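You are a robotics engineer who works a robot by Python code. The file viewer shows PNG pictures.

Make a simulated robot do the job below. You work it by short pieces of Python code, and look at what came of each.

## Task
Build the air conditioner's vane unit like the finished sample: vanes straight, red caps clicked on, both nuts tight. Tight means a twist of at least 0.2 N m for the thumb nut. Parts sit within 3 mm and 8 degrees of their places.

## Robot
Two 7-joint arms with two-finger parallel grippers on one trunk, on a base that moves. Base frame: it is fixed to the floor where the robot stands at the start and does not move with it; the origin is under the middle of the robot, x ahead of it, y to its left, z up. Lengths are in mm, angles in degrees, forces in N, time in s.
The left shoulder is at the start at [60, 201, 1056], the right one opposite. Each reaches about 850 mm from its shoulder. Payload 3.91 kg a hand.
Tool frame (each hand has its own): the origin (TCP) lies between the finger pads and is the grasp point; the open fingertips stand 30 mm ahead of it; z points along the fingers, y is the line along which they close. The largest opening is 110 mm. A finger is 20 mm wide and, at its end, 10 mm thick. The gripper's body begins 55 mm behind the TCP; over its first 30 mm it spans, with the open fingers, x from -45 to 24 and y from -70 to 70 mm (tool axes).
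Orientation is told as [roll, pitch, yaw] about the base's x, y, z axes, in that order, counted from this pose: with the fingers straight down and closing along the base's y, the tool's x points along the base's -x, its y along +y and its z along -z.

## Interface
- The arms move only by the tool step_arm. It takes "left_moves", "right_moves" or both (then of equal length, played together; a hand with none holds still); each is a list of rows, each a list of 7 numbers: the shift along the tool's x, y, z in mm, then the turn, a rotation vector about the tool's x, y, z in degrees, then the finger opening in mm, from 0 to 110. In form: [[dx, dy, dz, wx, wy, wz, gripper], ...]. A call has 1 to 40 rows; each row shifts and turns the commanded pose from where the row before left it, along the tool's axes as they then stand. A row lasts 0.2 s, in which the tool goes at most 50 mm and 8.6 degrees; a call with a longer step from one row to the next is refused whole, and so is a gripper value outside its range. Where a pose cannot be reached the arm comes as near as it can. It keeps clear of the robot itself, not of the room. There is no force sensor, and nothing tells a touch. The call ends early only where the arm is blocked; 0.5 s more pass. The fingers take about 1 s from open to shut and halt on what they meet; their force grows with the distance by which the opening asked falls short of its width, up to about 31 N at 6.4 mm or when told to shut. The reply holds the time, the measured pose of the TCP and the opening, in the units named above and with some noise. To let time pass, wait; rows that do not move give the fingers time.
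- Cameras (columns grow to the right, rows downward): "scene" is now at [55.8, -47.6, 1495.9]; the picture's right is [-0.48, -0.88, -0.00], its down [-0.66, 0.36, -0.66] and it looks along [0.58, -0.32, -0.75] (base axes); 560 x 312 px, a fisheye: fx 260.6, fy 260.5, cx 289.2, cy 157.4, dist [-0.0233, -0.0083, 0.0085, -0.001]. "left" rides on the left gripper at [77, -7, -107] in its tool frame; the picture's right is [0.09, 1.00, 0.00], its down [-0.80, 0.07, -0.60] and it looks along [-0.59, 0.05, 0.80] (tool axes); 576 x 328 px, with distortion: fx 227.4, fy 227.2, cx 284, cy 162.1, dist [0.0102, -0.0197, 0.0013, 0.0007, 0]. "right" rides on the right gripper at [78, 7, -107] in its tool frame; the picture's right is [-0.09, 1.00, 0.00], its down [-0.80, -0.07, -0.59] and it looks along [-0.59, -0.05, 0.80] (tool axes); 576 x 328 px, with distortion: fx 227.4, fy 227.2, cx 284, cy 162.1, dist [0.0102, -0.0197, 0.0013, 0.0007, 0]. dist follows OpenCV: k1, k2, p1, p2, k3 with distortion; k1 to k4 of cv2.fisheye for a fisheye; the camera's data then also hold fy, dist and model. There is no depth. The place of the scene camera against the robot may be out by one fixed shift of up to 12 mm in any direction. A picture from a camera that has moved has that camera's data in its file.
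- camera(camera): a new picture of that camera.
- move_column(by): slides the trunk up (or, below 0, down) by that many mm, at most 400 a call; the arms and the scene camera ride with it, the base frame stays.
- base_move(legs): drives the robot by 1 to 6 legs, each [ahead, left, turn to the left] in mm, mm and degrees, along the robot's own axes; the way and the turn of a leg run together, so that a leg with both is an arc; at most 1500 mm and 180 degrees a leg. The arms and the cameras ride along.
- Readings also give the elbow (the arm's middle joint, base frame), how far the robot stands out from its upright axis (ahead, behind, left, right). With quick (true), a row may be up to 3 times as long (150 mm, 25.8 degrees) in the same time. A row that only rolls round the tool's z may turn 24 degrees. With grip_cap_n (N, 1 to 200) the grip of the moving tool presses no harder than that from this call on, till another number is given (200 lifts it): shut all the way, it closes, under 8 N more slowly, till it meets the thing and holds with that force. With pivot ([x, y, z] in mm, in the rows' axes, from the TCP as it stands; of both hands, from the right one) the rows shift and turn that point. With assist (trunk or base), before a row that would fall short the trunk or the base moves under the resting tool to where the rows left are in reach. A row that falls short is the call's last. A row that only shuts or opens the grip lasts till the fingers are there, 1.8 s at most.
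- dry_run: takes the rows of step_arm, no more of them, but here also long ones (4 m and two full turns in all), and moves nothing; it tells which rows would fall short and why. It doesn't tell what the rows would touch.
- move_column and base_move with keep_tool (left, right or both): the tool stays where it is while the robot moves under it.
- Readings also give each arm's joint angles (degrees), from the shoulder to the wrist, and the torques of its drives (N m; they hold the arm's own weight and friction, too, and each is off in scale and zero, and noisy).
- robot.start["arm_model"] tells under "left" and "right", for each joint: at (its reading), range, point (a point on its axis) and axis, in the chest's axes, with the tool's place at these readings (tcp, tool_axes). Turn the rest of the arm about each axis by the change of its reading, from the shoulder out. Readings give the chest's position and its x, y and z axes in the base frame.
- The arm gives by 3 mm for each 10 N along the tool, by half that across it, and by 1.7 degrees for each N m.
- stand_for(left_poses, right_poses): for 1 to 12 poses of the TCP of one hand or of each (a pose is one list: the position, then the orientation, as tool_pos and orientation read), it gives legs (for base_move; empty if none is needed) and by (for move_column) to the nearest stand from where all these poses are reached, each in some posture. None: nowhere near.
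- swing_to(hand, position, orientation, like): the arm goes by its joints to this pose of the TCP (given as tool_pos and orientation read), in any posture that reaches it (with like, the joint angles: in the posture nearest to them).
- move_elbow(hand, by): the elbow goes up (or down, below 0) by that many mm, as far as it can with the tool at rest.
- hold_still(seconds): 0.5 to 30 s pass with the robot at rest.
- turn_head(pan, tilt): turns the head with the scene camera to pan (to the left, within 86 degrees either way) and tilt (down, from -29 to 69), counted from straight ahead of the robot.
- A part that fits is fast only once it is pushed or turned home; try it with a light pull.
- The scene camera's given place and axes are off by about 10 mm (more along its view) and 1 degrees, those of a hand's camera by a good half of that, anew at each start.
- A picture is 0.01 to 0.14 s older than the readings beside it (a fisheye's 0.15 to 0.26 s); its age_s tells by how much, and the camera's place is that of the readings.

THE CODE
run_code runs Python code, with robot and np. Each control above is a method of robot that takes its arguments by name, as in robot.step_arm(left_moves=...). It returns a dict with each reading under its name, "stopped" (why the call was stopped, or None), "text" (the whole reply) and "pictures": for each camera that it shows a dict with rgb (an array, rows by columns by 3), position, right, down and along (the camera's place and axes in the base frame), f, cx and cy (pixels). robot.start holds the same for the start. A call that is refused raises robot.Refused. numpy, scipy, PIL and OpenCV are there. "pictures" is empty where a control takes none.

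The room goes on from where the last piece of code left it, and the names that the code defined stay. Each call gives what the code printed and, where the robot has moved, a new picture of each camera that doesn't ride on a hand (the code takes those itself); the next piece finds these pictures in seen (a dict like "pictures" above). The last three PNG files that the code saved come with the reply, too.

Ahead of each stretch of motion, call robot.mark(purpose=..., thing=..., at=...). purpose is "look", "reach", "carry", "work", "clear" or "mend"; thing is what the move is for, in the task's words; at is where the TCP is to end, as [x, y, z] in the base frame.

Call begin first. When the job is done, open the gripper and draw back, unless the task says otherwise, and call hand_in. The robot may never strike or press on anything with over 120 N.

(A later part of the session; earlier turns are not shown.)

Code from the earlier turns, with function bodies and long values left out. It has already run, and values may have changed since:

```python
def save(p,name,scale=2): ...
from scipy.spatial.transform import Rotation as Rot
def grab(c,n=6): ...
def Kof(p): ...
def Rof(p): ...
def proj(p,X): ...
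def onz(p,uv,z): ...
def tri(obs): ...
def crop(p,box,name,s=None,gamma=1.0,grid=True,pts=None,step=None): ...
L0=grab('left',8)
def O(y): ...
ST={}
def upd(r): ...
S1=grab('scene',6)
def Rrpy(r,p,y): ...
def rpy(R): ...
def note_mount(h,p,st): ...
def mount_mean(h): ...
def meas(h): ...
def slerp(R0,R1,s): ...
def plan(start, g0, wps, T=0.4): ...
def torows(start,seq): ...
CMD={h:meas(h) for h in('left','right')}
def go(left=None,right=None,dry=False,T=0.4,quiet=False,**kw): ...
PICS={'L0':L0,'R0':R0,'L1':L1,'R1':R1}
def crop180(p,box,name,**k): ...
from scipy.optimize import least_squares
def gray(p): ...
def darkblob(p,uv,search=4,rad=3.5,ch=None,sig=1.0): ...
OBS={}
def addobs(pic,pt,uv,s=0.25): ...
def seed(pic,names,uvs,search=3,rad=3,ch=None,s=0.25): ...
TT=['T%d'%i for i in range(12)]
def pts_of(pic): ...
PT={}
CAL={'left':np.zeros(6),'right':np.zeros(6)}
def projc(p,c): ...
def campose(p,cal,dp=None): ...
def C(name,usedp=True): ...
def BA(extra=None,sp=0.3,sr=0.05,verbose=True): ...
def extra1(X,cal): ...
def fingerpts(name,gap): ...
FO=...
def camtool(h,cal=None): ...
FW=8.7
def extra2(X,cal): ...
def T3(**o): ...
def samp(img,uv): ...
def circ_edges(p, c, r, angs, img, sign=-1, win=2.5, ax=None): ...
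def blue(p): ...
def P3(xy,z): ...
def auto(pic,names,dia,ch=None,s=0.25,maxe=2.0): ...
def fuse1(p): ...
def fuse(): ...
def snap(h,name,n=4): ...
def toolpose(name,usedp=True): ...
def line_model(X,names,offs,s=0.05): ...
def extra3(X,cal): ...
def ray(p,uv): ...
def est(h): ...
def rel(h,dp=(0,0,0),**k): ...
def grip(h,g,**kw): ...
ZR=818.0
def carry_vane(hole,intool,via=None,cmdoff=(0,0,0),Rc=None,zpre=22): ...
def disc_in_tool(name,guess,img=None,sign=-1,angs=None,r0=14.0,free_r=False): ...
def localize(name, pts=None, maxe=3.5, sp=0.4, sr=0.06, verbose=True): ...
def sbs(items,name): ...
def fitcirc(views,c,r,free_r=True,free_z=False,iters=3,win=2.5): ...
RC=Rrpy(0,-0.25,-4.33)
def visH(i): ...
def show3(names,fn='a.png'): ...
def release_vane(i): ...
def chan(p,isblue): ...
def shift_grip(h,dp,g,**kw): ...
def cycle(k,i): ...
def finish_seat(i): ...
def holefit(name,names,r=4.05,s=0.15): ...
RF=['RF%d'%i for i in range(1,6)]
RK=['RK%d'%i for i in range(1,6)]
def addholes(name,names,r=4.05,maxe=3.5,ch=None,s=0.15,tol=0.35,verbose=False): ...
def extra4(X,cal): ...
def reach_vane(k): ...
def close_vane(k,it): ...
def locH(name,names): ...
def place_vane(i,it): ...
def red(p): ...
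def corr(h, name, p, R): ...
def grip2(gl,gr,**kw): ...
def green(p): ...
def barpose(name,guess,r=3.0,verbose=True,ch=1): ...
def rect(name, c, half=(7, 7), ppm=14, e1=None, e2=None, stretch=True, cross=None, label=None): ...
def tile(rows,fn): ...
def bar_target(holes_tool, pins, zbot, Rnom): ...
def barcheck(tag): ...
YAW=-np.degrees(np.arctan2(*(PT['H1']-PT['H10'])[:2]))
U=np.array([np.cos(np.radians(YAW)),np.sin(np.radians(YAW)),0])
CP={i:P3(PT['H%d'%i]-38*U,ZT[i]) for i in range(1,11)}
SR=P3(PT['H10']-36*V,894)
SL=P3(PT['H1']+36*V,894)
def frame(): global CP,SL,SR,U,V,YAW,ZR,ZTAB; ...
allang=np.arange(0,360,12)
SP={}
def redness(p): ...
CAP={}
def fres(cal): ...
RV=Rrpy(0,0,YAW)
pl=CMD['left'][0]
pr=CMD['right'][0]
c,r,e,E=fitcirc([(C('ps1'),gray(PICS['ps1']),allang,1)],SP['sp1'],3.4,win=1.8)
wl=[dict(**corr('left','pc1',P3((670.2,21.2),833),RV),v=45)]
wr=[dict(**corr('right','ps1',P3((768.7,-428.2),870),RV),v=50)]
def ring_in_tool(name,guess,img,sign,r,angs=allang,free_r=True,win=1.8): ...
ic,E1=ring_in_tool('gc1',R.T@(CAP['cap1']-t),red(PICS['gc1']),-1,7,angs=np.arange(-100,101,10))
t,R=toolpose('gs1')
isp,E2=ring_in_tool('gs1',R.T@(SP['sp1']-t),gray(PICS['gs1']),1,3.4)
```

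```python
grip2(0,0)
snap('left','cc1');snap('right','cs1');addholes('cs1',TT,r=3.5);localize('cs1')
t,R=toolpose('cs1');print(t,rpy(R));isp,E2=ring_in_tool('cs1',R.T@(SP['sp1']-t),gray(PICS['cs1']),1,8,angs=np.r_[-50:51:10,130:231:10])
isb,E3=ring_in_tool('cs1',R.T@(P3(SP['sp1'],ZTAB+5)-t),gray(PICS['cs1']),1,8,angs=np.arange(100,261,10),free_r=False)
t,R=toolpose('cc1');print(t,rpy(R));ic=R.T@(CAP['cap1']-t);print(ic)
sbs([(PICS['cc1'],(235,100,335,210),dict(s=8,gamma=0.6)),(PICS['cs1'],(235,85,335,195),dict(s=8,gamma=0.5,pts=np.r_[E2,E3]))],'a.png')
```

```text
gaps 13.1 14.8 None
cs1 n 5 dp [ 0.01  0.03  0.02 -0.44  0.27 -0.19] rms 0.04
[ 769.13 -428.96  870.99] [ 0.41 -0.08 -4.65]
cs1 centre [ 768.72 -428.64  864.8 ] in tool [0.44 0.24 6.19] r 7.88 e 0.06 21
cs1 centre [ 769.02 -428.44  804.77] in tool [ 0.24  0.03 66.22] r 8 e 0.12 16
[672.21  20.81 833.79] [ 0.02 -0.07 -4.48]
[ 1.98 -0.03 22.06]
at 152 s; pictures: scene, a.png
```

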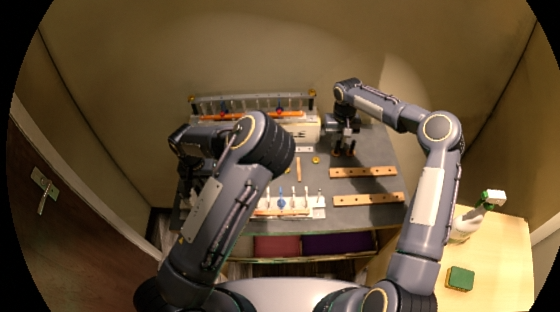

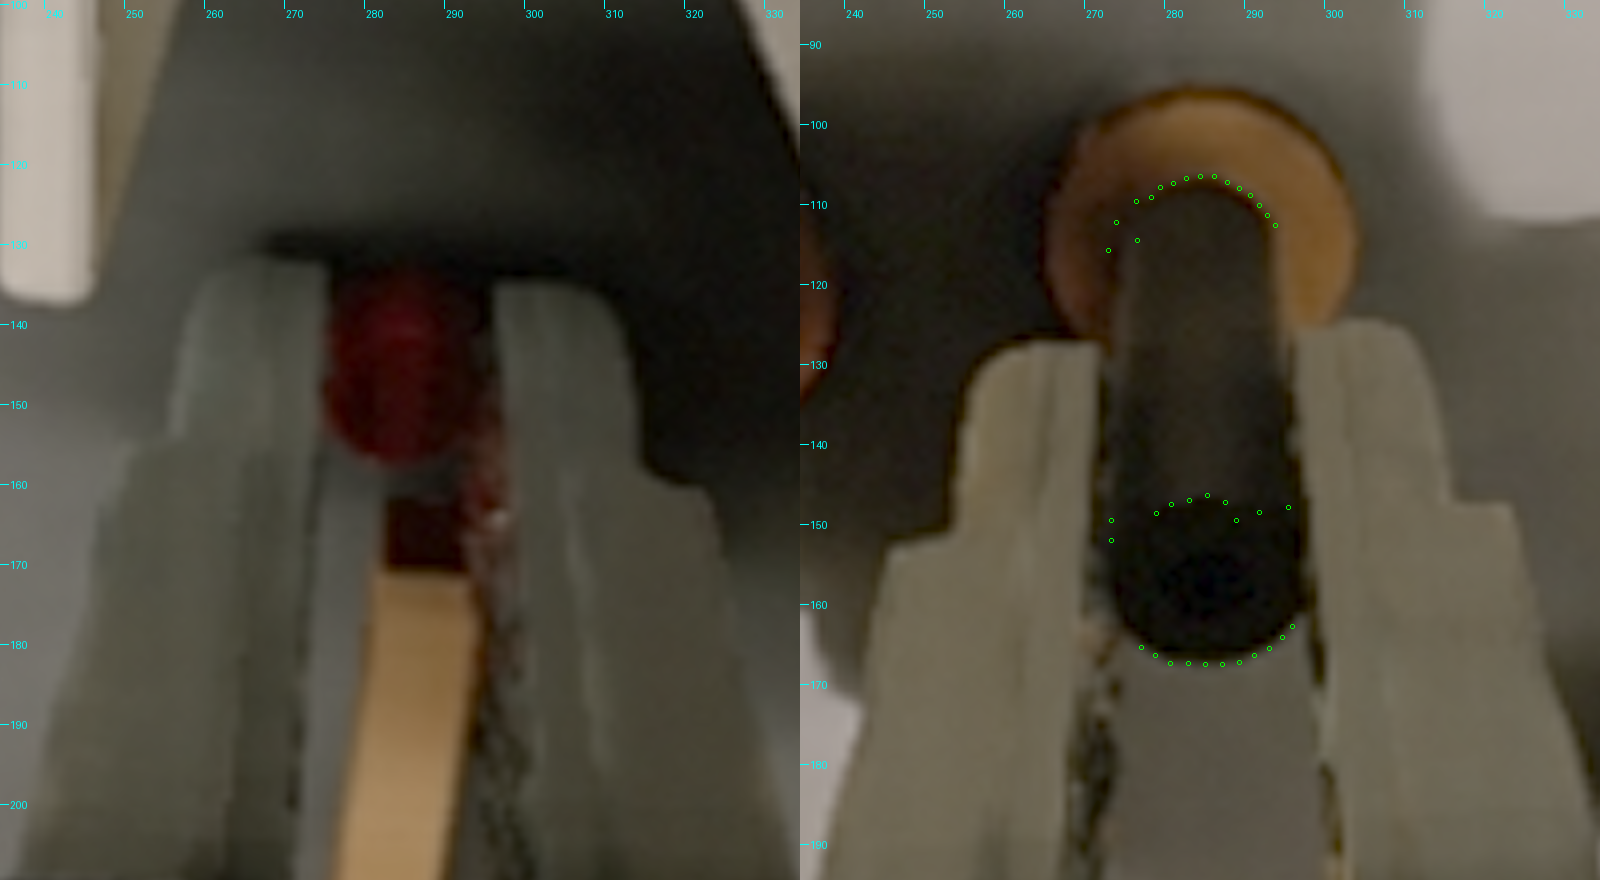

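```python
capb=np.array([1.8,0,34.1]);spb=np.array([0.3,0.1,66.0])
def above(pt,it,R,gap): return np.array(pt)+[0,0,gap]-R@it
tl=above(CP[3],capb,RV,5);tr=above(SR,spb,RV,6)
pl,Rl=CMD['left'];pr,Rr=CMD['right'];oL=np.array([1.2,-1.8,-1.2]);oR=np.array([2.0,-0.8,-2.3])
wl=[dict(p=P3(pl,955),v=150),dict(p=P3(tl,955)-5*U+oL,v=150),dict(p=P3(tl,915)-2*U+oL,v=100),dict(p=tl+oL,v=55)]
wr=[dict(p=pr+[0,0,65],v=90),dict(p=P3(pr,990),v=150,R=Rrpy(0,-0.25,YAW)),dict(p=P3(tr,990)+oR,v=200),dict(p=tr+oR,v=45)]
robot.mark(purpose='carry',thing='red cap to the left blue pin, spacer to the right stud',at=list(tl))
go(wl,wr)
snap('left','qc1');snap('right','qs1');addholes('qs1',RF[:3]+RK[:4],r=4.5,tol=0.5,s=0.2);addholes('qs1',TT,r=3.5);localize('qs1')
for n,it,tg in(('qc1',capb,CP[3]),('qs1',spb,SR)): t,R=toolpose(n);print(n,rpy(R),t+R@it-tg)
crop(PICS['qc1'],(140,20,430,220),'a.png',s=5,gamma=0.7);crop(PICS['qs1'],(140,20,430,220),'b.png',s=5,gamma=0.7)
```

```text
left cmd [564.19 -27.11 882.77] [-0.07 -0.26 -4.33] meas [562.4, -24.4, 884.2] [0.0, -0.1, -4.5] gap 12.9 q [-59.3, 73.4, -86.0, 122.0, -113.1, -60.7, 124.1] t 155.2
right cmd [ 578.27 -328.11  964.57] [ 0.   -0.25 -4.41] meas [576.1, -329.0, 967.9] [0.0, 0.0, -4.1] gap 14.8 q [11.8, 35.5, 43.3, 106.6, -46.2, 65.9, 53.5] t 155.2
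qs1 n 12 dp [ 0.06 -0.02  0.02  0.08  0.06 -0.19] rms 0.67
qc1 [-0.   -0.05 -4.48] [0.21 1.68 4.84]
qs1 [ 0.04 -0.03 -4.18] [-0.18 -1.76  6.24]
at 155 s; pictures: scene, a.png, b.png
```

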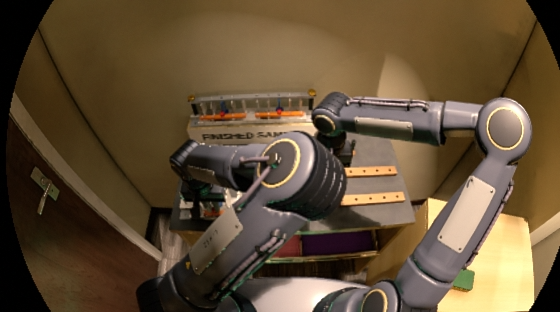

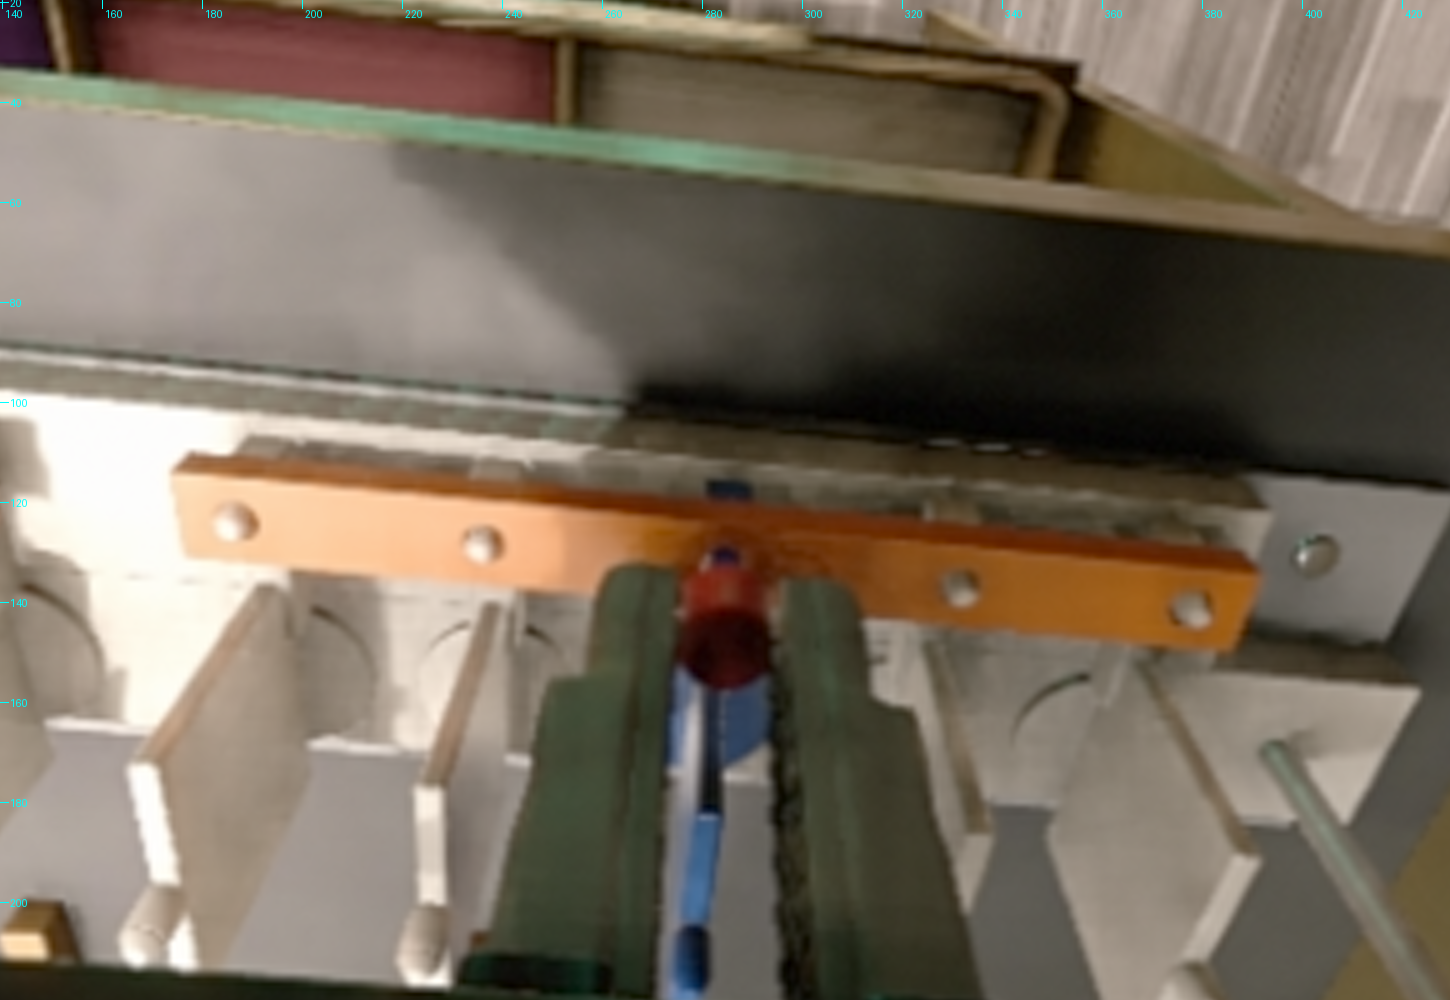

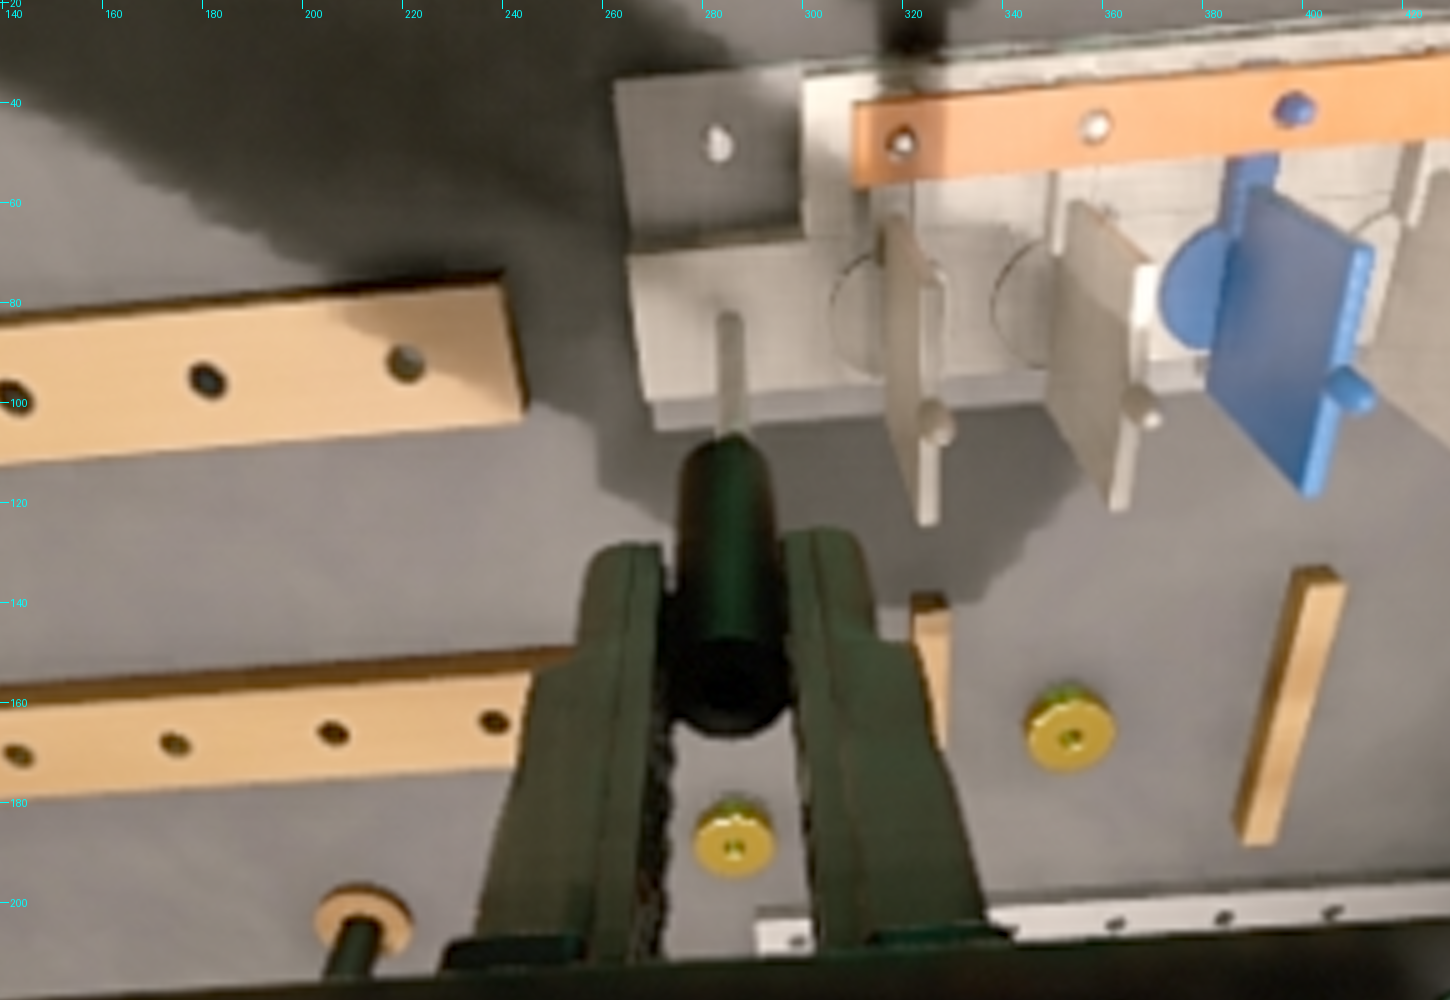

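```python
OBS.pop(('qs1','RF3'),None);localize('qs1')
t,R=toolpose('qs1');print(t+R@spb-SR)
isp,E2=ring_in_tool('qs1',[0.4,0.2,6.2],gray(PICS['qs1']),1,8,angs=np.r_[-50:51:10],free_r=False)
isb,E3=ring_in_tool('qs1',spb,gray(PICS['qs1']),1,8,angs=np.arange(100,261,10),free_r=False)
t,R=toolpose('qc1')
rows=[[rect('qc1',CP[i],half=(5,5),ppm=28,cross=[1.1]) for i in range(1,6)],[rect('qc1',P3(CP[i],ZR+18),half=(5,5),ppm=28,cross=[3]) for i in range(1,6)],
[rect('qc1',t+R@[1.8,0,22.1],half=(10,10),ppm=14,cross=[7]),rect('qc1',t+R@capb,half=(10,10),ppm=14,cross=[7]),rect('qs1',P3(SR,ZR),half=(10,10),ppm=14,cross=[2.5])]]
tile(rows,'a.png')
```

```text
qs1 n 11 dp [ 0.05 -0.    0.01  0.03  0.11 -0.03] rms 0.66
[-0.27 -1.75  6.38]
qs1 centre [ 575.28 -328.77  961.06] in tool [0.72 0.26 6.2 ] r 8 e 0.03 11
qs1 centre [ 575.91 -328.74  901.26] in tool [ 0.12  0.31 66.  ] r 8 e 0.06 17
at 155 s; pictures: a.png
```

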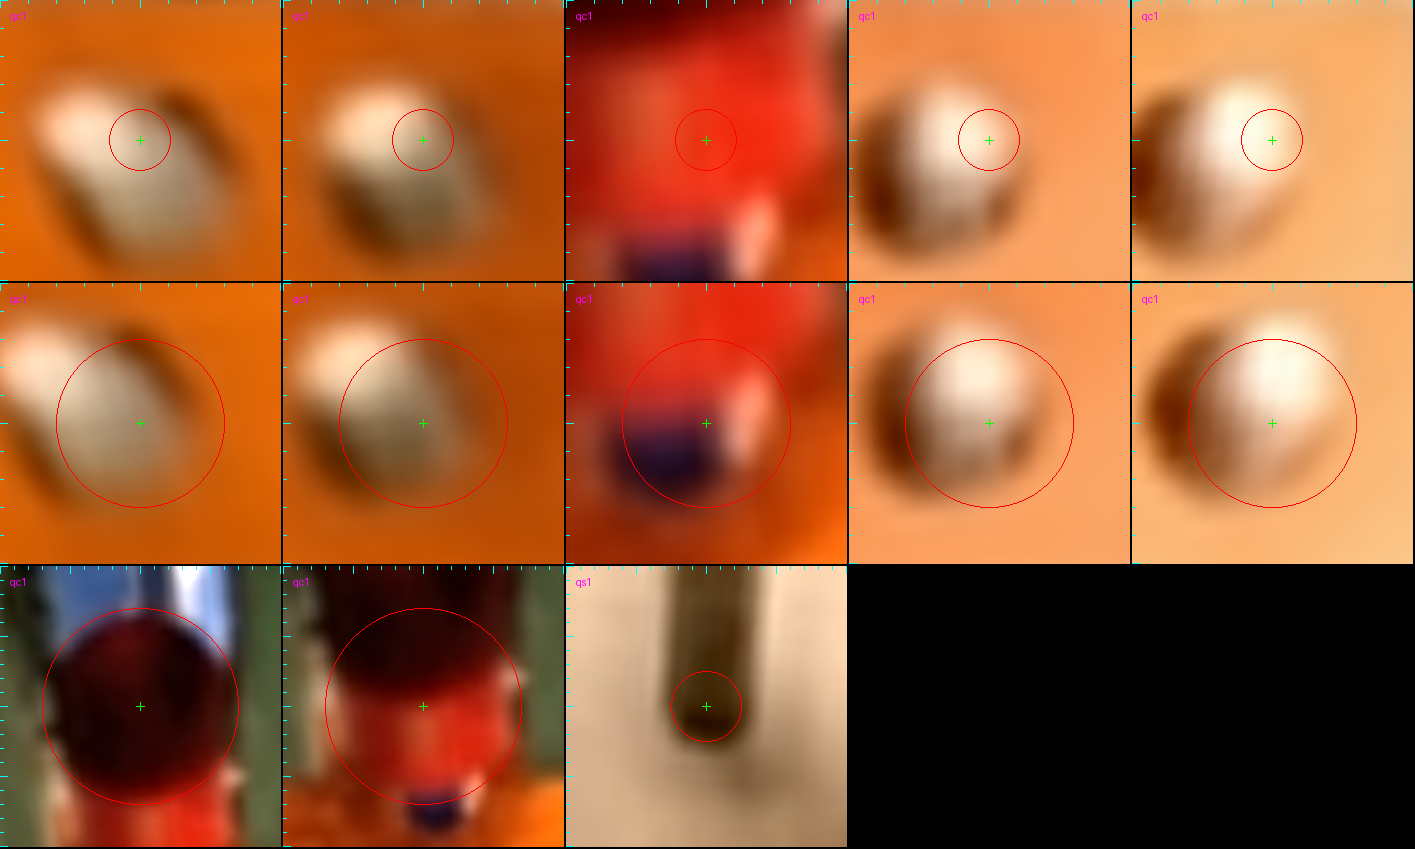

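```python
TQ={'left':ST['left_joint torques'],'right':ST['right_joint torques']}
go([rel('left',(0.35,-0.35,-2),v=5),rel('left',(0.35,-0.35,-9),v=8)],[rel('right',(0,1.45,-2.5),v=6),rel('right',(-0.2,1.45,-16),v=15)],T=0.2)
snap('left','rc1');snap('right','rs1');addholes('rs1',RF[:2]+RK[:4],r=4.5,tol=0.5,s=0.2);localize('rs1')
for n,it,tg in(('rc1',capb,CP[3]),('rs1',spb,SR)): t,R=toolpose(n);h=PICS[n]['cam'];print(n,rpy(R),t+R@it-tg,np.array(ST[h+'_joint torques'])-TQ[h])
sbs([(PICS['qc1'],(255,100,315,190),dict(s=7,gamma=0.6)),(PICS['rc1'],(255,100,315,190),dict(s=7,gamma=0.6)),(PICS['qs1'],(255,80,315,180),dict(s=7,gamma=0.5)),(PICS['rs1'],(255,80,315,180),dict(s=7,gamma=0.5))],'a.png')
```

```text
left cmd [564.54 -27.46 873.77] [-0.07 -0.26 -4.33] meas [562.0, -25.2, 875.7] [0.0, 0.0, -4.5] gap 12.9 q [-58.6, 73.9, -84.5, 122.2, -111.7, -59.6, 123.4] t 157.0
right cmd [ 578.07 -326.66  948.57] [ 0.   -0.25 -4.41] meas [575.2, -326.3, 952.1] [-0.1, 0.0, -4.1] gap 14.8 q [11.1, 37.1, 41.8, 107.5, -47.9, 64.0, 54.9] t 157.0
rs1 n 6 dp [-0.   -0.   -0.03  0.03 -0.03 -0.03] rms 0.06
rc1 [-0.    0.04 -4.45] [-1.02  0.54 -3.36] [ 0.3   0.69  0.28  0.47  0.09  0.14 -0.05]
rs1 [-0.09 -0.03 -4.14] [-0.44  0.6  -8.44] [-0.19 -0.55  0.3   0.74  0.23 -0.14  0.03]
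at 157 s; pictures: scene, a.png
```

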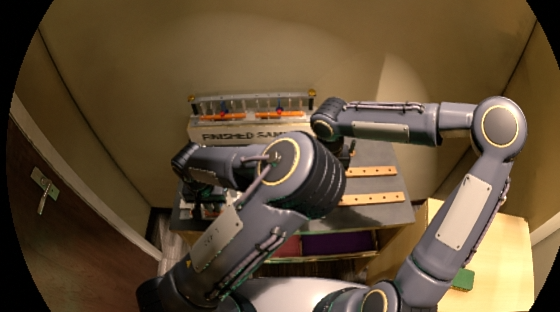

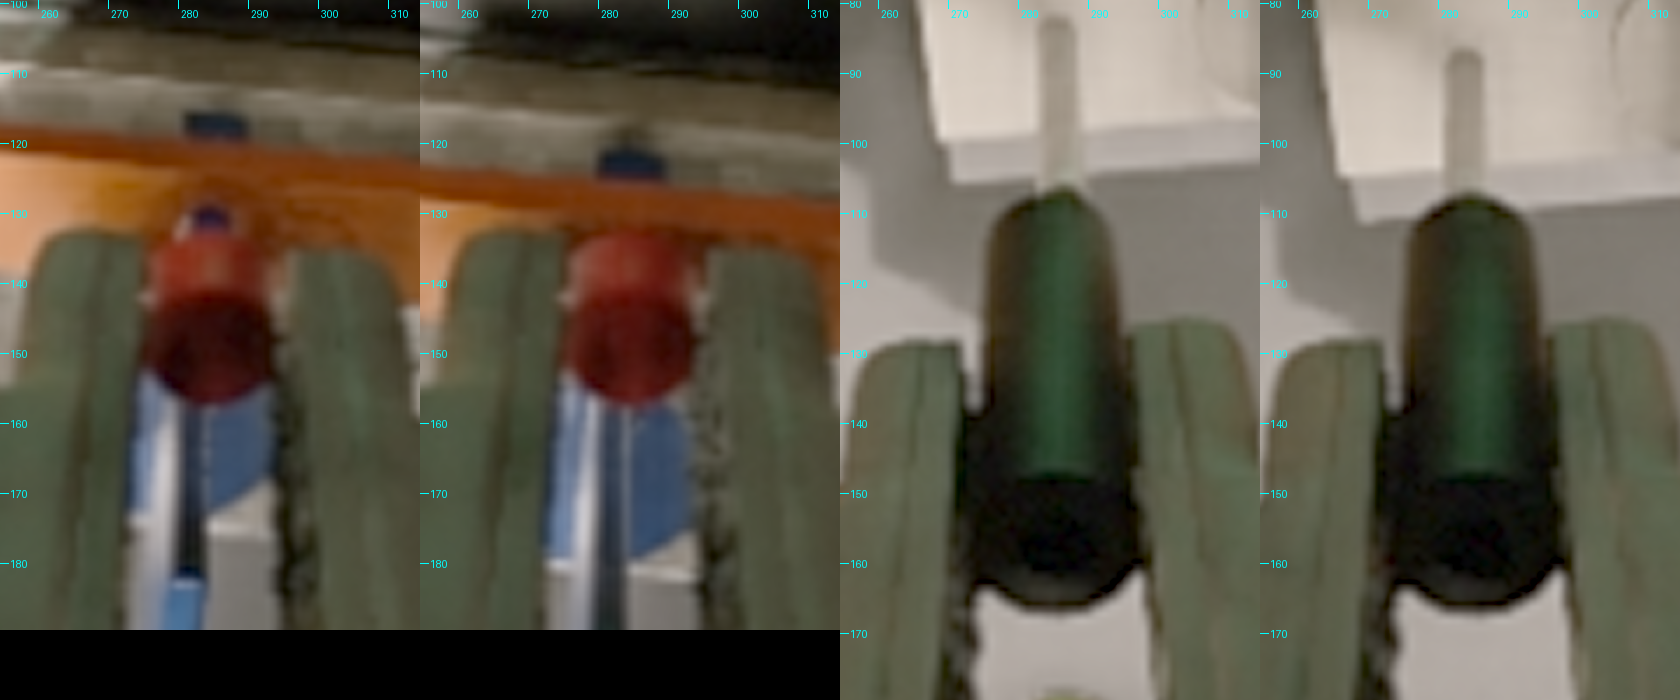

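```python
robot.mark(purpose='work',thing='red cap pressed on, spacer slid down',at=[562.5,-25,871.5])
go([rel('left',(0.5,-0.2,-9.5),v=8)],[rel('right',(0.3,-0.4,-15),v=35),rel('right',(0.8,-0.5,-66),v=55)],T=0.2)
snap('left','sc1');snap('right','ss1');addholes('ss1',RF[:2]+RK[:4],r=4.5,tol=0.5,s=0.2);localize('ss1')
for n,it,tg in(('sc1',capb,P3(CP[3],ZR+18)),('ss1',spb,P3(SR,ZR))): t,R=toolpose(n);h=PICS[n]['cam'];print(n,rpy(R),t+R@it-tg,np.array(ST[h+'_joint torques'])-TQ[h])
sbs([(PICS['rc1'],(255,100,315,190),dict(s=7,gamma=0.6)),(PICS['sc1'],(255,100,315,190),dict(s=7,gamma=0.6)),(PICS['ss1'],(245,80,345,190),dict(s=7,gamma=0.5))],'a.png')
```

```text
left cmd [565.04 -27.66 864.27] [-0.07 -0.26 -4.33] meas [561.7, -25.0, 871.9] [0.0, -0.1, -4.5] gap 12.8 q [-58.0, 74.2, -83.8, 122.1, -111.1, -59.1, 123.1] t 159.5
right cmd [ 578.87 -327.16  882.57] [ 0.   -0.25 -4.41] meas [577.2, -326.8, 886.0] [-0.1, 0.0, -4.1] gap 14.8 q [10.6, 44.8, 36.3, 109.6, -56.4, 56.2, 60.1] t 159.5
ss1 n 6 dp [-0.02 -0.02  0.   -0.17  0.21  0.28] rms 0.06
sc1 [-0.   -0.06 -4.48] [-0.88 -0.52 -0.36] [ 2.23  3.28  3.45  1.16  0.44  0.62 -0.03]
ss1 [-0.11  0.02 -4.19] [0.6  0.2  0.46] [-0.84 -0.92  0.9   0.95  0.2  -0.61  0.03]
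at 159 s; pictures: scene, a.png
```

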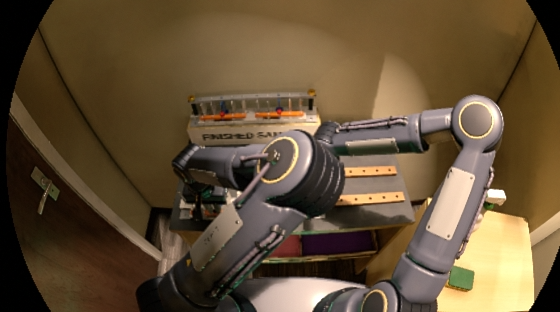

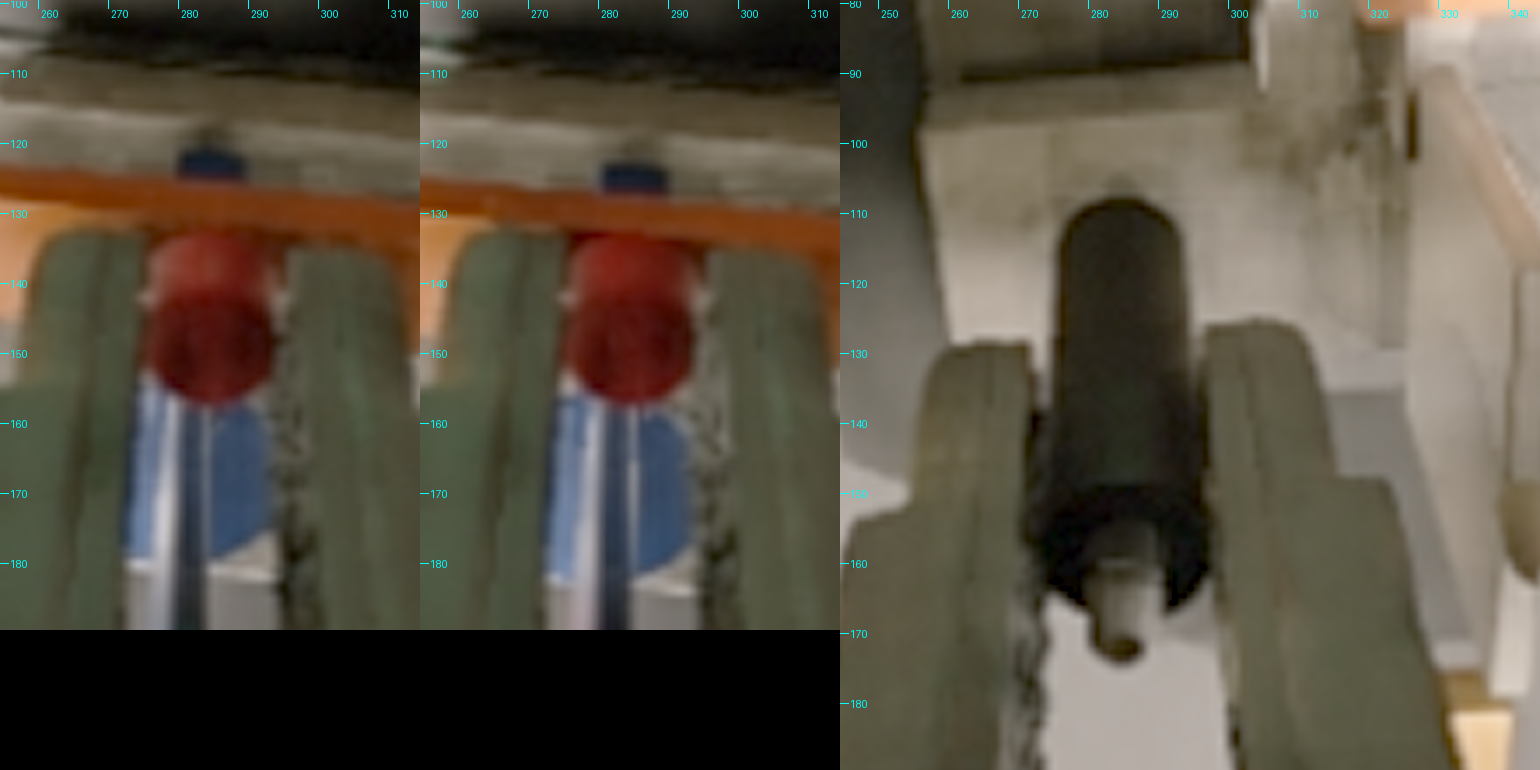

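```python
robot.mark(purpose='work',thing='red cap pressed home and tried by a light pull',at=[562,-25,874.5])
go([rel('left',(0.4,0.3,-4),v=8)],[rel('right',(0,0,0),g=26,t=0.6)],T=0.2)
snap('left','tc1');t,R=toolpose('tc1');print(t+R@capb-P3(CP[3],ZR+18),np.array(ST['left_joint torques'])-TQ['left'])
go([rel('left',(-0.6,0,14),v=20)],T=0.2)
snap('left','uc1');t,R=toolpose('uc1');print(t+R@capb-P3(CP[3],ZR+18),np.array(ST['left_joint torques'])-TQ['left'])
sbs([(PICS[n],(225,100,345,200),dict(s=6,gamma=0.6)) for n in('tc1','uc1')],'a.png')
```

```text
left cmd [565.44 -27.36 860.27] [-0.07 -0.26 -4.33] meas [562.6, -26.0, 869.3] [-0.1, 0.0, -4.5] gap 12.9 q [-57.6, 74.4, -83.4, 121.8, -110.8, -59.0, 123.1] t 160.8
right cmd [ 578.87 -327.16  882.57] [ 0.   -0.25 -4.41] meas [577.5, -326.4, 885.6] [0.0, 0.0, -4.1] gap 26.0 q [10.6, 45.0, 36.3, 109.5, -56.3, 56.2, 60.0] t 160.8
[ 0.11 -0.27 -1.8 ] [ 2.68  3.51  3.66  0.46  0.69  0.86 -0.03]
left cmd [564.84 -27.36 874.27] [-0.07 -0.26 -4.33] meas [564.0, -24.8, 876.7] [0.0, -0.1, -4.5] gap 12.5 q [-58.7, 73.8, -84.5, 122.1, -111.9, -59.5, 123.7] t 162.1
[0.92 0.08 4.64] [-0.2   0.44 -0.02  0.16 -0.02  0.02  0.01]
at 162 s; pictures: scene, a.png
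```

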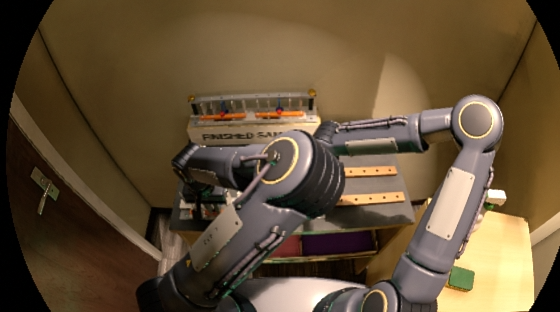

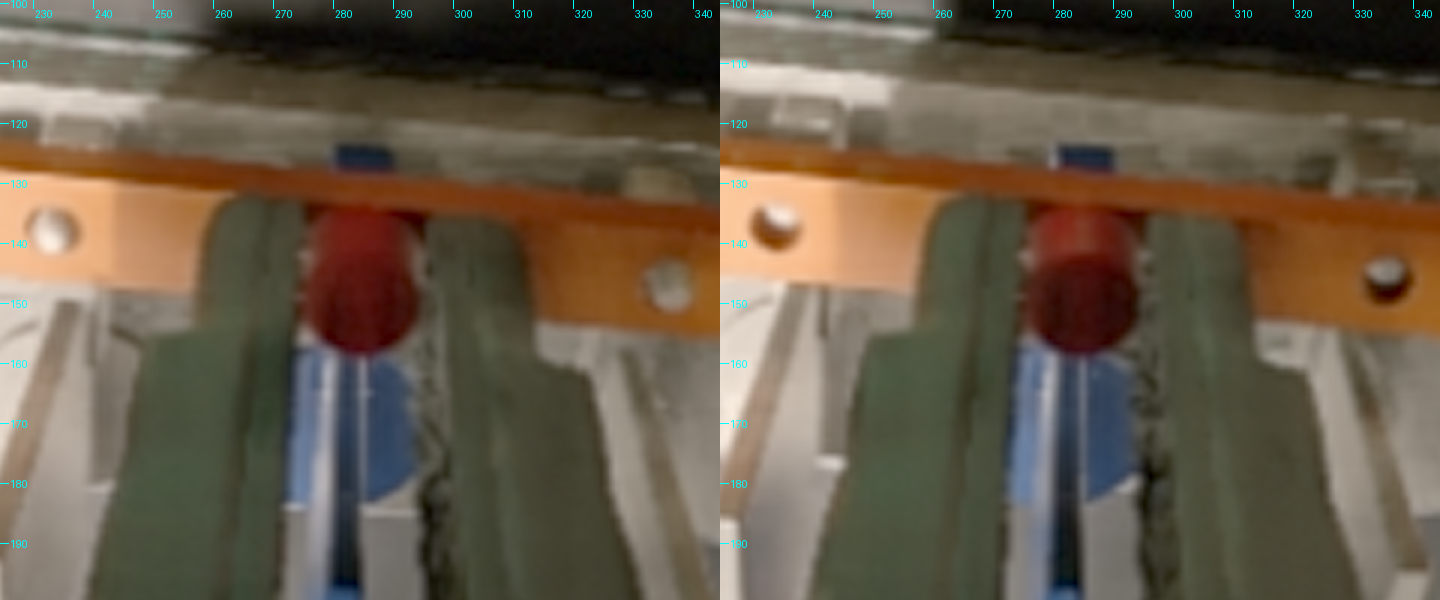

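```python
go([rel('left',(-0.4,0,-7.2),v=12)],T=0.2)
snap('left','vc1');t,R=toolpose('vc1');print(t+R@capb-P3(CP[3],ZR+18),np.array(ST['left_joint torques'])-TQ['left'])
robot.mark(purpose='clear',thing='red cap',at=list(CMD['left'][0]))
grip('left',24);snap('left','wc1')
sbs([(PICS[n],(165,95,405,200),dict(s=3,gamma=0.6)) for n in('vc1','wc1')],'a.png');crop(PICS['wc1'],(150,90,420,215),'b.png',s=6,gamma=0.7)
print(ST['left_elbow'],ST['right_elbow'])
```

```text
left cmd [564.44 -27.36 867.07] [-0.07 -0.26 -4.33] meas [563.5, -25.3, 868.2] [-0.1, 0.0, -4.5] gap 12.5 q [-57.8, 74.1, -83.4, 122.1, -110.9, -58.8, 123.0] t 163.3
[ 0.71 -0.17 -3.1 ] [ 0.95  0.86  0.48 -0.38  0.21  0.43  0.03]
left gap 23.7 [562.0, -25.3, 870.1] [0.0, -0.2, -4.5] None
[398.2, -237.8, 1235.0] [432.7, -542.1, 1264.8]
at 164 s; pictures: scene, a.png, b.png
```

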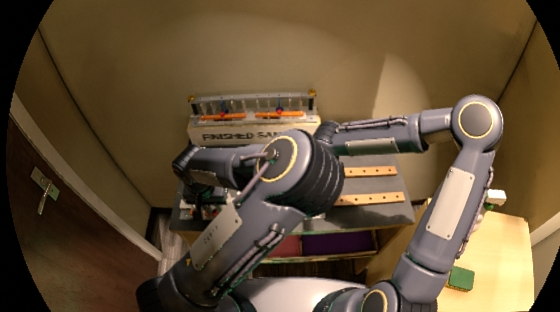

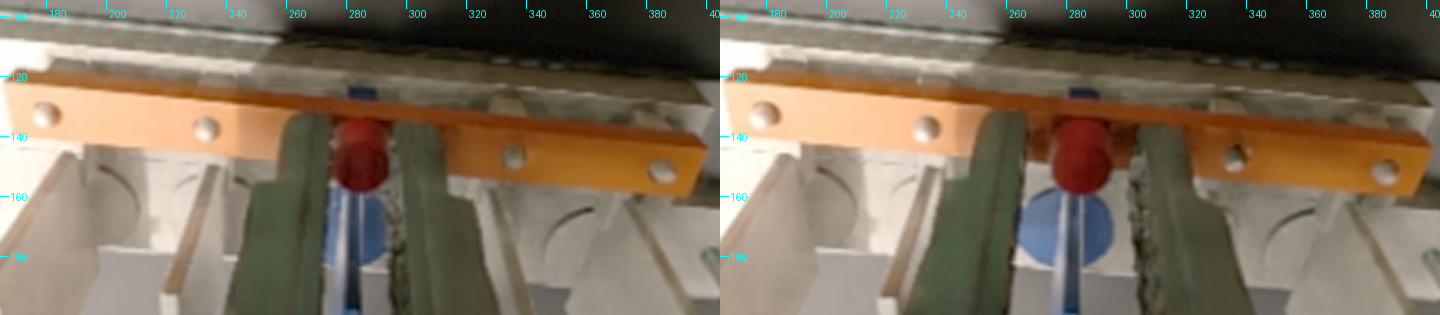

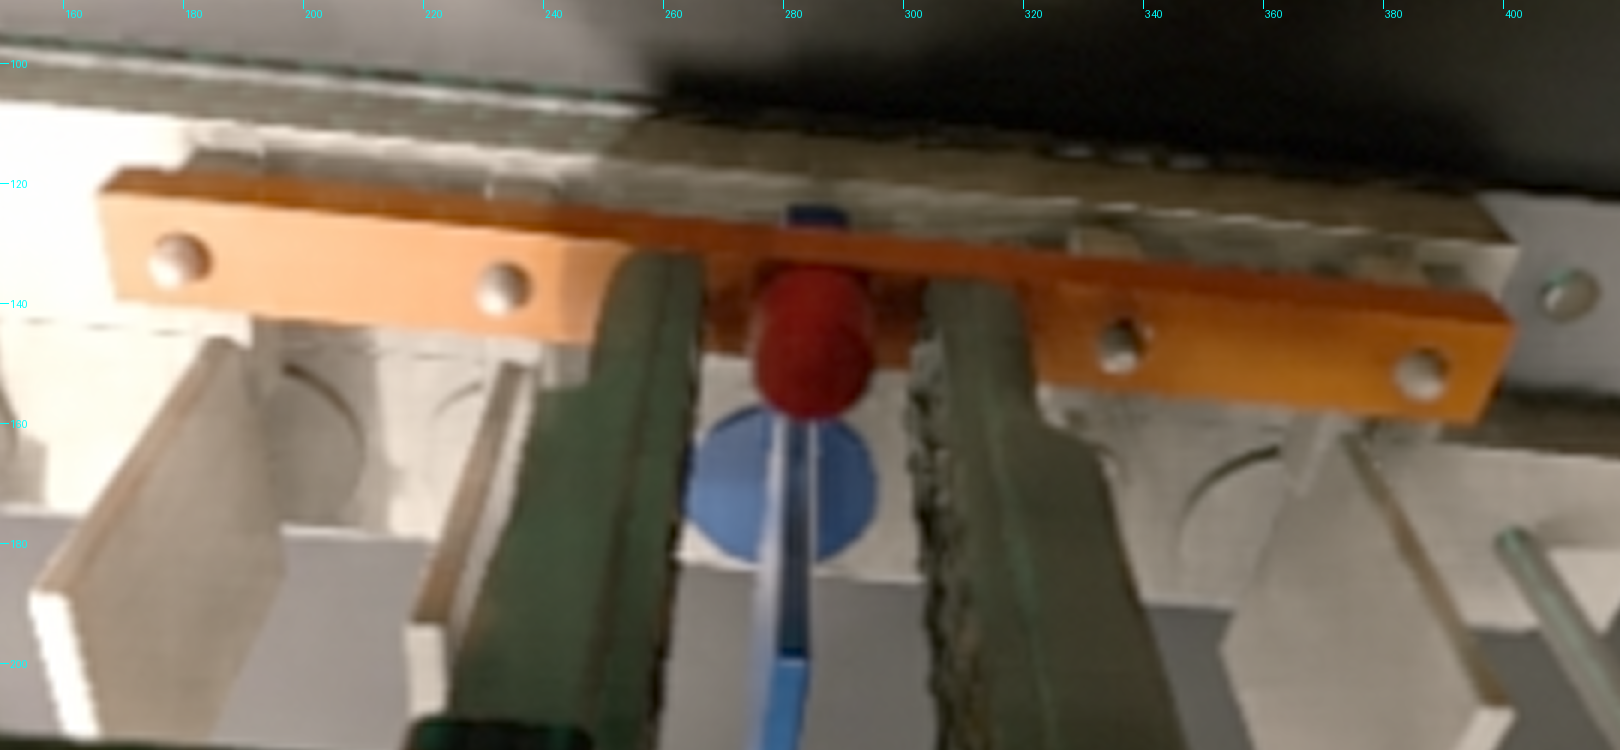

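```python
AM=robot.start['arm_model']
def fk(h,q,full=False):
    m=AM[h];R=np.eye(3);t=np.zeros(3);pts=[]
    for i in range(7):
        a=np.array(m['axis'][i]);p=np.array(m['point'][i]);pts.append(R@p+t)
        Ri=Rot.from_rotvec(a/np.linalg.norm(a)*np.radians(q[i]-m['at'][i])).as_matrix();t=R@(p-Ri@p)+t;R=R@Ri
    Cc=np.array(ST['chest axes']).T;c=np.array(ST['chest position'])
    P=c+Cc@(R@np.array(m['tcp'])+t);Rt=Cc@R@np.array(m['tool_axes']).T
    return (P,Rt,[c+Cc@p for p in pts]) if full else (P,Rt)
def ik(h,p,R,q0,w=0.02):
    rg=np.array(AM[h]['range'])
    def f(q):
        P,Rt=fk(h,q);return np.r_[P-p,200*Rot.from_matrix(R.T@Rt).as_rotvec(),w*(q-q0)]
    s=least_squares(f,np.clip(q0,rg[:,0]+1,rg[:,1]-1),bounds=(rg[:,0],rg[:,1]));return s.x,np.abs(s.fun[:6]).max()
for h in('left','right'): P,Rt,pts=fk(h,ST[h+'_joint angles'],True);print(P,rpy(Rt),pts[3],ST[h+'_tool_pos'])
ql=np.array(ST['left_joint angles'])
q1,e=ik('left',np.array([562,-25,1000]),RV,ql);print(q1,e)
for tgt in([740,45,1010],[700,45,1010]):
    q2,e=ik('left',np.array(tgt),RV,np.array([-15,45,-35,85,45,70,-40.]));print(q2,e,fk('left',q2,True)[2][3])
    for s in np.linspace(0,1,9):
        P,Rt,pts=fk('left',q1+s*(q2-q1),True);print('  ',np.round(P),'tip',np.round(P+Rt@[0,0,30]),'cam',np.round(P+Rt@[90,-8,-107]),'elbow',np.round(pts[3]))
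w=[dict(p=P3(CMD['left'][0],955)),dict(p=P3(CAP['cap2'],940)),dict(p=P3(CAP['cap2'],835)),dict(p=P3(CAP['cap2'],955)),dict(p=P3(CP[8],955)),dict(p=P3(CP[8],870))]
go(left=w,dry=True)
```

```text
[562.23 -23.92 868.45] [-0.1  -0.25 -4.43] [ 399.8  -234.89 1236.31] [562.0, -25.3, 870.1]
[ 576.88 -325.07  886.04] [-0.05  0.03 -4.28] [ 431.62 -538.98 1265.28] [577.6, -325.3, 885.7]
[ -68.67   68.08 -104.14  115.28 -128.82  -77.29  132.3 ] 0.0038366874267694584
[-29.49  46.66 -59.9   74.47  21.09  71.44 -22.57] 0.004435774287531859 [ 458.92  -47.17 1314.32]
   [ 562.  -25. 1000.] tip [562. -25. 970.] cam [ 472.  -26. 1107.] elbow [ 341. -234. 1274.]
   [ 675.  -27. 1010.] tip [687. -28. 982.] cam [ 551.   -3. 1072.] elbow [ 364. -215. 1282.]
   [ 765.  -11. 1045.] tip [ 787.  -11. 1024.] cam [ 629.   18. 1061.] elbow [ 386. -195. 1289.]
   [ 821.   30. 1085.] tip [ 847.   36. 1071.] cam [ 683.   45. 1069.] elbow [ 405. -173. 1295.]
   [ 838.   87. 1106.] tip [ 863.  100. 1094.] cam [ 702.   73. 1077.] elbow [ 421. -149. 1300.]
   [ 823.  134. 1093.] tip [ 843.  153. 1080.] cam [ 693.   86. 1077.] elbow [ 435. -125. 1304.]
   [ 792.  148. 1055.] tip [ 804.  167. 1035.] cam [ 673.   79. 1078.] elbow [ 446.  -99. 1308.]
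   [ 762.  114. 1017.] tip [767. 127. 990.] cam [ 657.   58. 1091.] elbow [ 454.  -73. 1311.]
   [ 740.   45. 1010.] tip [740.  45. 980.] cam [ 650.   44. 1117.] elbow [ 459.  -47. 1314.]
[-35.87  42.04 -63.36  84.89  19.29  67.14 -23.41] 0.005463152329525008 [ 428.13  -48.58 1336.2 ]
   [ 562.  -25. 1000.] tip [562. -25. 970.] cam [ 472.  -26. 1107.] elbow [ 341. -234. 1274.]
   [ 666.  -28. 1009.] tip [678. -29. 982.] cam [ 543.   -3. 1072.] elbow [ 360. -214. 1285.]
   [ 750.  -11. 1044.] tip [ 771.  -11. 1022.] cam [ 614.   18. 1061.] elbow [ 377. -194. 1295.]
   [ 800.   31. 1082.] tip [ 826.   37. 1067.] cam [ 662.   46. 1068.] elbow [ 392. -171. 1304.]
   [ 813.   88. 1101.] tip [ 838.  100. 1089.] cam [ 676.   74. 1076.] elbow [ 405. -148. 1312.]
   [ 795.  135. 1090.] tip [ 814.  153. 1075.] cam [ 663.   89. 1078.] elbow [ 415. -123. 1319.]
   [ 760.  148. 1054.] tip [ 772.  166. 1033.] cam [ 639.   81. 1079.] elbow [ 422.  -99. 1326.]
   [ 725.  115. 1017.] tip [730. 127. 990.] cam [ 620.   61. 1092.] elbow [ 426.  -73. 1331.]
   [ 700.   45. 1010.] tip [700.  45. 980.] cam [ 610.   44. 1117.] elbow [ 428.  -49. 1336.]
27 rows every row is in reach
at 164 s; pictures: scene
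```

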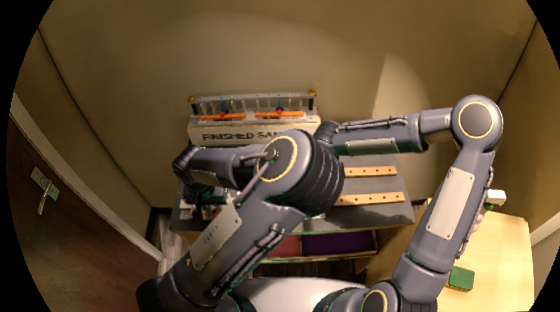

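```python
print('stick far end',onz(C('pA'),[(355,96.3),(353.5,107)],ZTAB+12))
print('box right bottom corner',onz(C('ps1'),(340,143.3),ZTAB),'top corner',T3(ps1=(361.5,204),L1=(229,208),L2=(89.5,38)))
print('box left top',T3(L2=(444,72.5),L3=(512,155.5)),'box left bottom',onz(C('L3'),(511,75),ZTAB),onz(C('L2'),(444,14),ZTAB))
print('plate front left',T3(L2=(432,76.5),L3=(513,159)))
print('sample cap',T3(L2=(337,102),L3=(434,193.5),R2=(553,246)))
print('sample nut L',T3(L2=(398,148.5),L3=(527.5,245)))
print('sample bar end',T3(L2=(396.5,97.5),L3=(473,186)))
print('top rail edges',onz(C('pA'),[(419,8),(451,8),(358,185),(372,190)],ZTAB+8))
print(PT['T5'],PT['T6'])
```

```text
stick far end [[782.38  21.39 811.77]
 [782.96  12.58 811.77]]
box right bottom corner [ 828.43 -376.07  799.77] top corner (array([ 828.28, -376.66,  889.7 ]), [[0.7, 0.3], [-0.4, -0.3], [0.6, 0.4]])
box left top (array([864.05,  89.97, 889.09]), [[-0.0, 0.9], [-0.6, -0.9]]) box left bottom [866.05  88.49 799.77] [865.11  91.19 799.77]
plate front left (array([874.53,  80.25, 890.71]), [[-0.0, 1.1], [-0.7, -1.2]])
sample cap (array([872.16, -50.  , 937.21]), [[-0.4, 0.5], [0.1, -0.2], [0.2, -0.4]])
sample nut L (array([918.2 ,  56.55, 987.32]), [[0.2, 0.8], [-0.3, -1.1]])
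sample bar end (array([871.14,  30.71, 923.95]), [[-0.0, -0.5], [0.3, 0.5]])
top rail edges [[813.75  80.32 807.77]
 [834.98  81.26 807.77]
 [805.85 -73.75 807.77]
 [822.06 -80.24 807.77]]
[ 810.79 -109.1   807.71] [ 807.05 -156.96  807.72]
at 164 s; pictures: none, as the robot has not moved
```

```python
def toolray(h,uv):
    t,R=camtool(h);p=dict(PICS['R2']);p['position']=t;p['right'],p['down'],p['along']=R.T;return t,ray(p,uv)
for uv in [(127,220),(447,202),(93,272),(488,253),(100,279),(483,262),(65,327),(534,327)]:
    t,d=toolray('right',uv);print(uv,[np.round(t+d*(x-t[0])/d[0],1) for x in(24,20)])
crop(S1,(245,70,355,165),'a.png',s=10,gamma=0.6)
crop(PICS['L3'],(225,150,305,230),'b.png',s=10,gamma=0.6)
S3=grab('scene',6);crop(S3,(140,80,420,230),'c.png',s=5,gamma=0.7)
```

```text
(127, 220) [array([ 24. , -52.9, -56.9]), array([ 20. , -56.9, -53.4])]
(447, 202) [array([ 24. ,  53.3, -57.3]), array([ 20. ,  56.6, -53.8])]
(93, 272) [array([ 24. , -52.7, -75.3]), array([ 20. , -56.7, -73. ])]
(488, 253) [array([ 24. ,  53.8, -75.3]), array([ 20. ,  57.1, -73. ])]
(100, 279) [array([ 24. , -49.2, -77.3]), array([ 20. , -53. , -75.2])]
(483, 262) [array([ 24. ,  51. , -77.6]), array([ 20. ,  54.1, -75.5])]
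(65, 327) [array([ 24. , -50.9, -89.1]), array([ 20. , -54.8, -87.8])]
(534, 327) [array([ 24. ,  52.5, -92.6]), array([ 20. ,  55.7, -91.5])]
at 164 s; pictures: a.png, b.png, c.png
```

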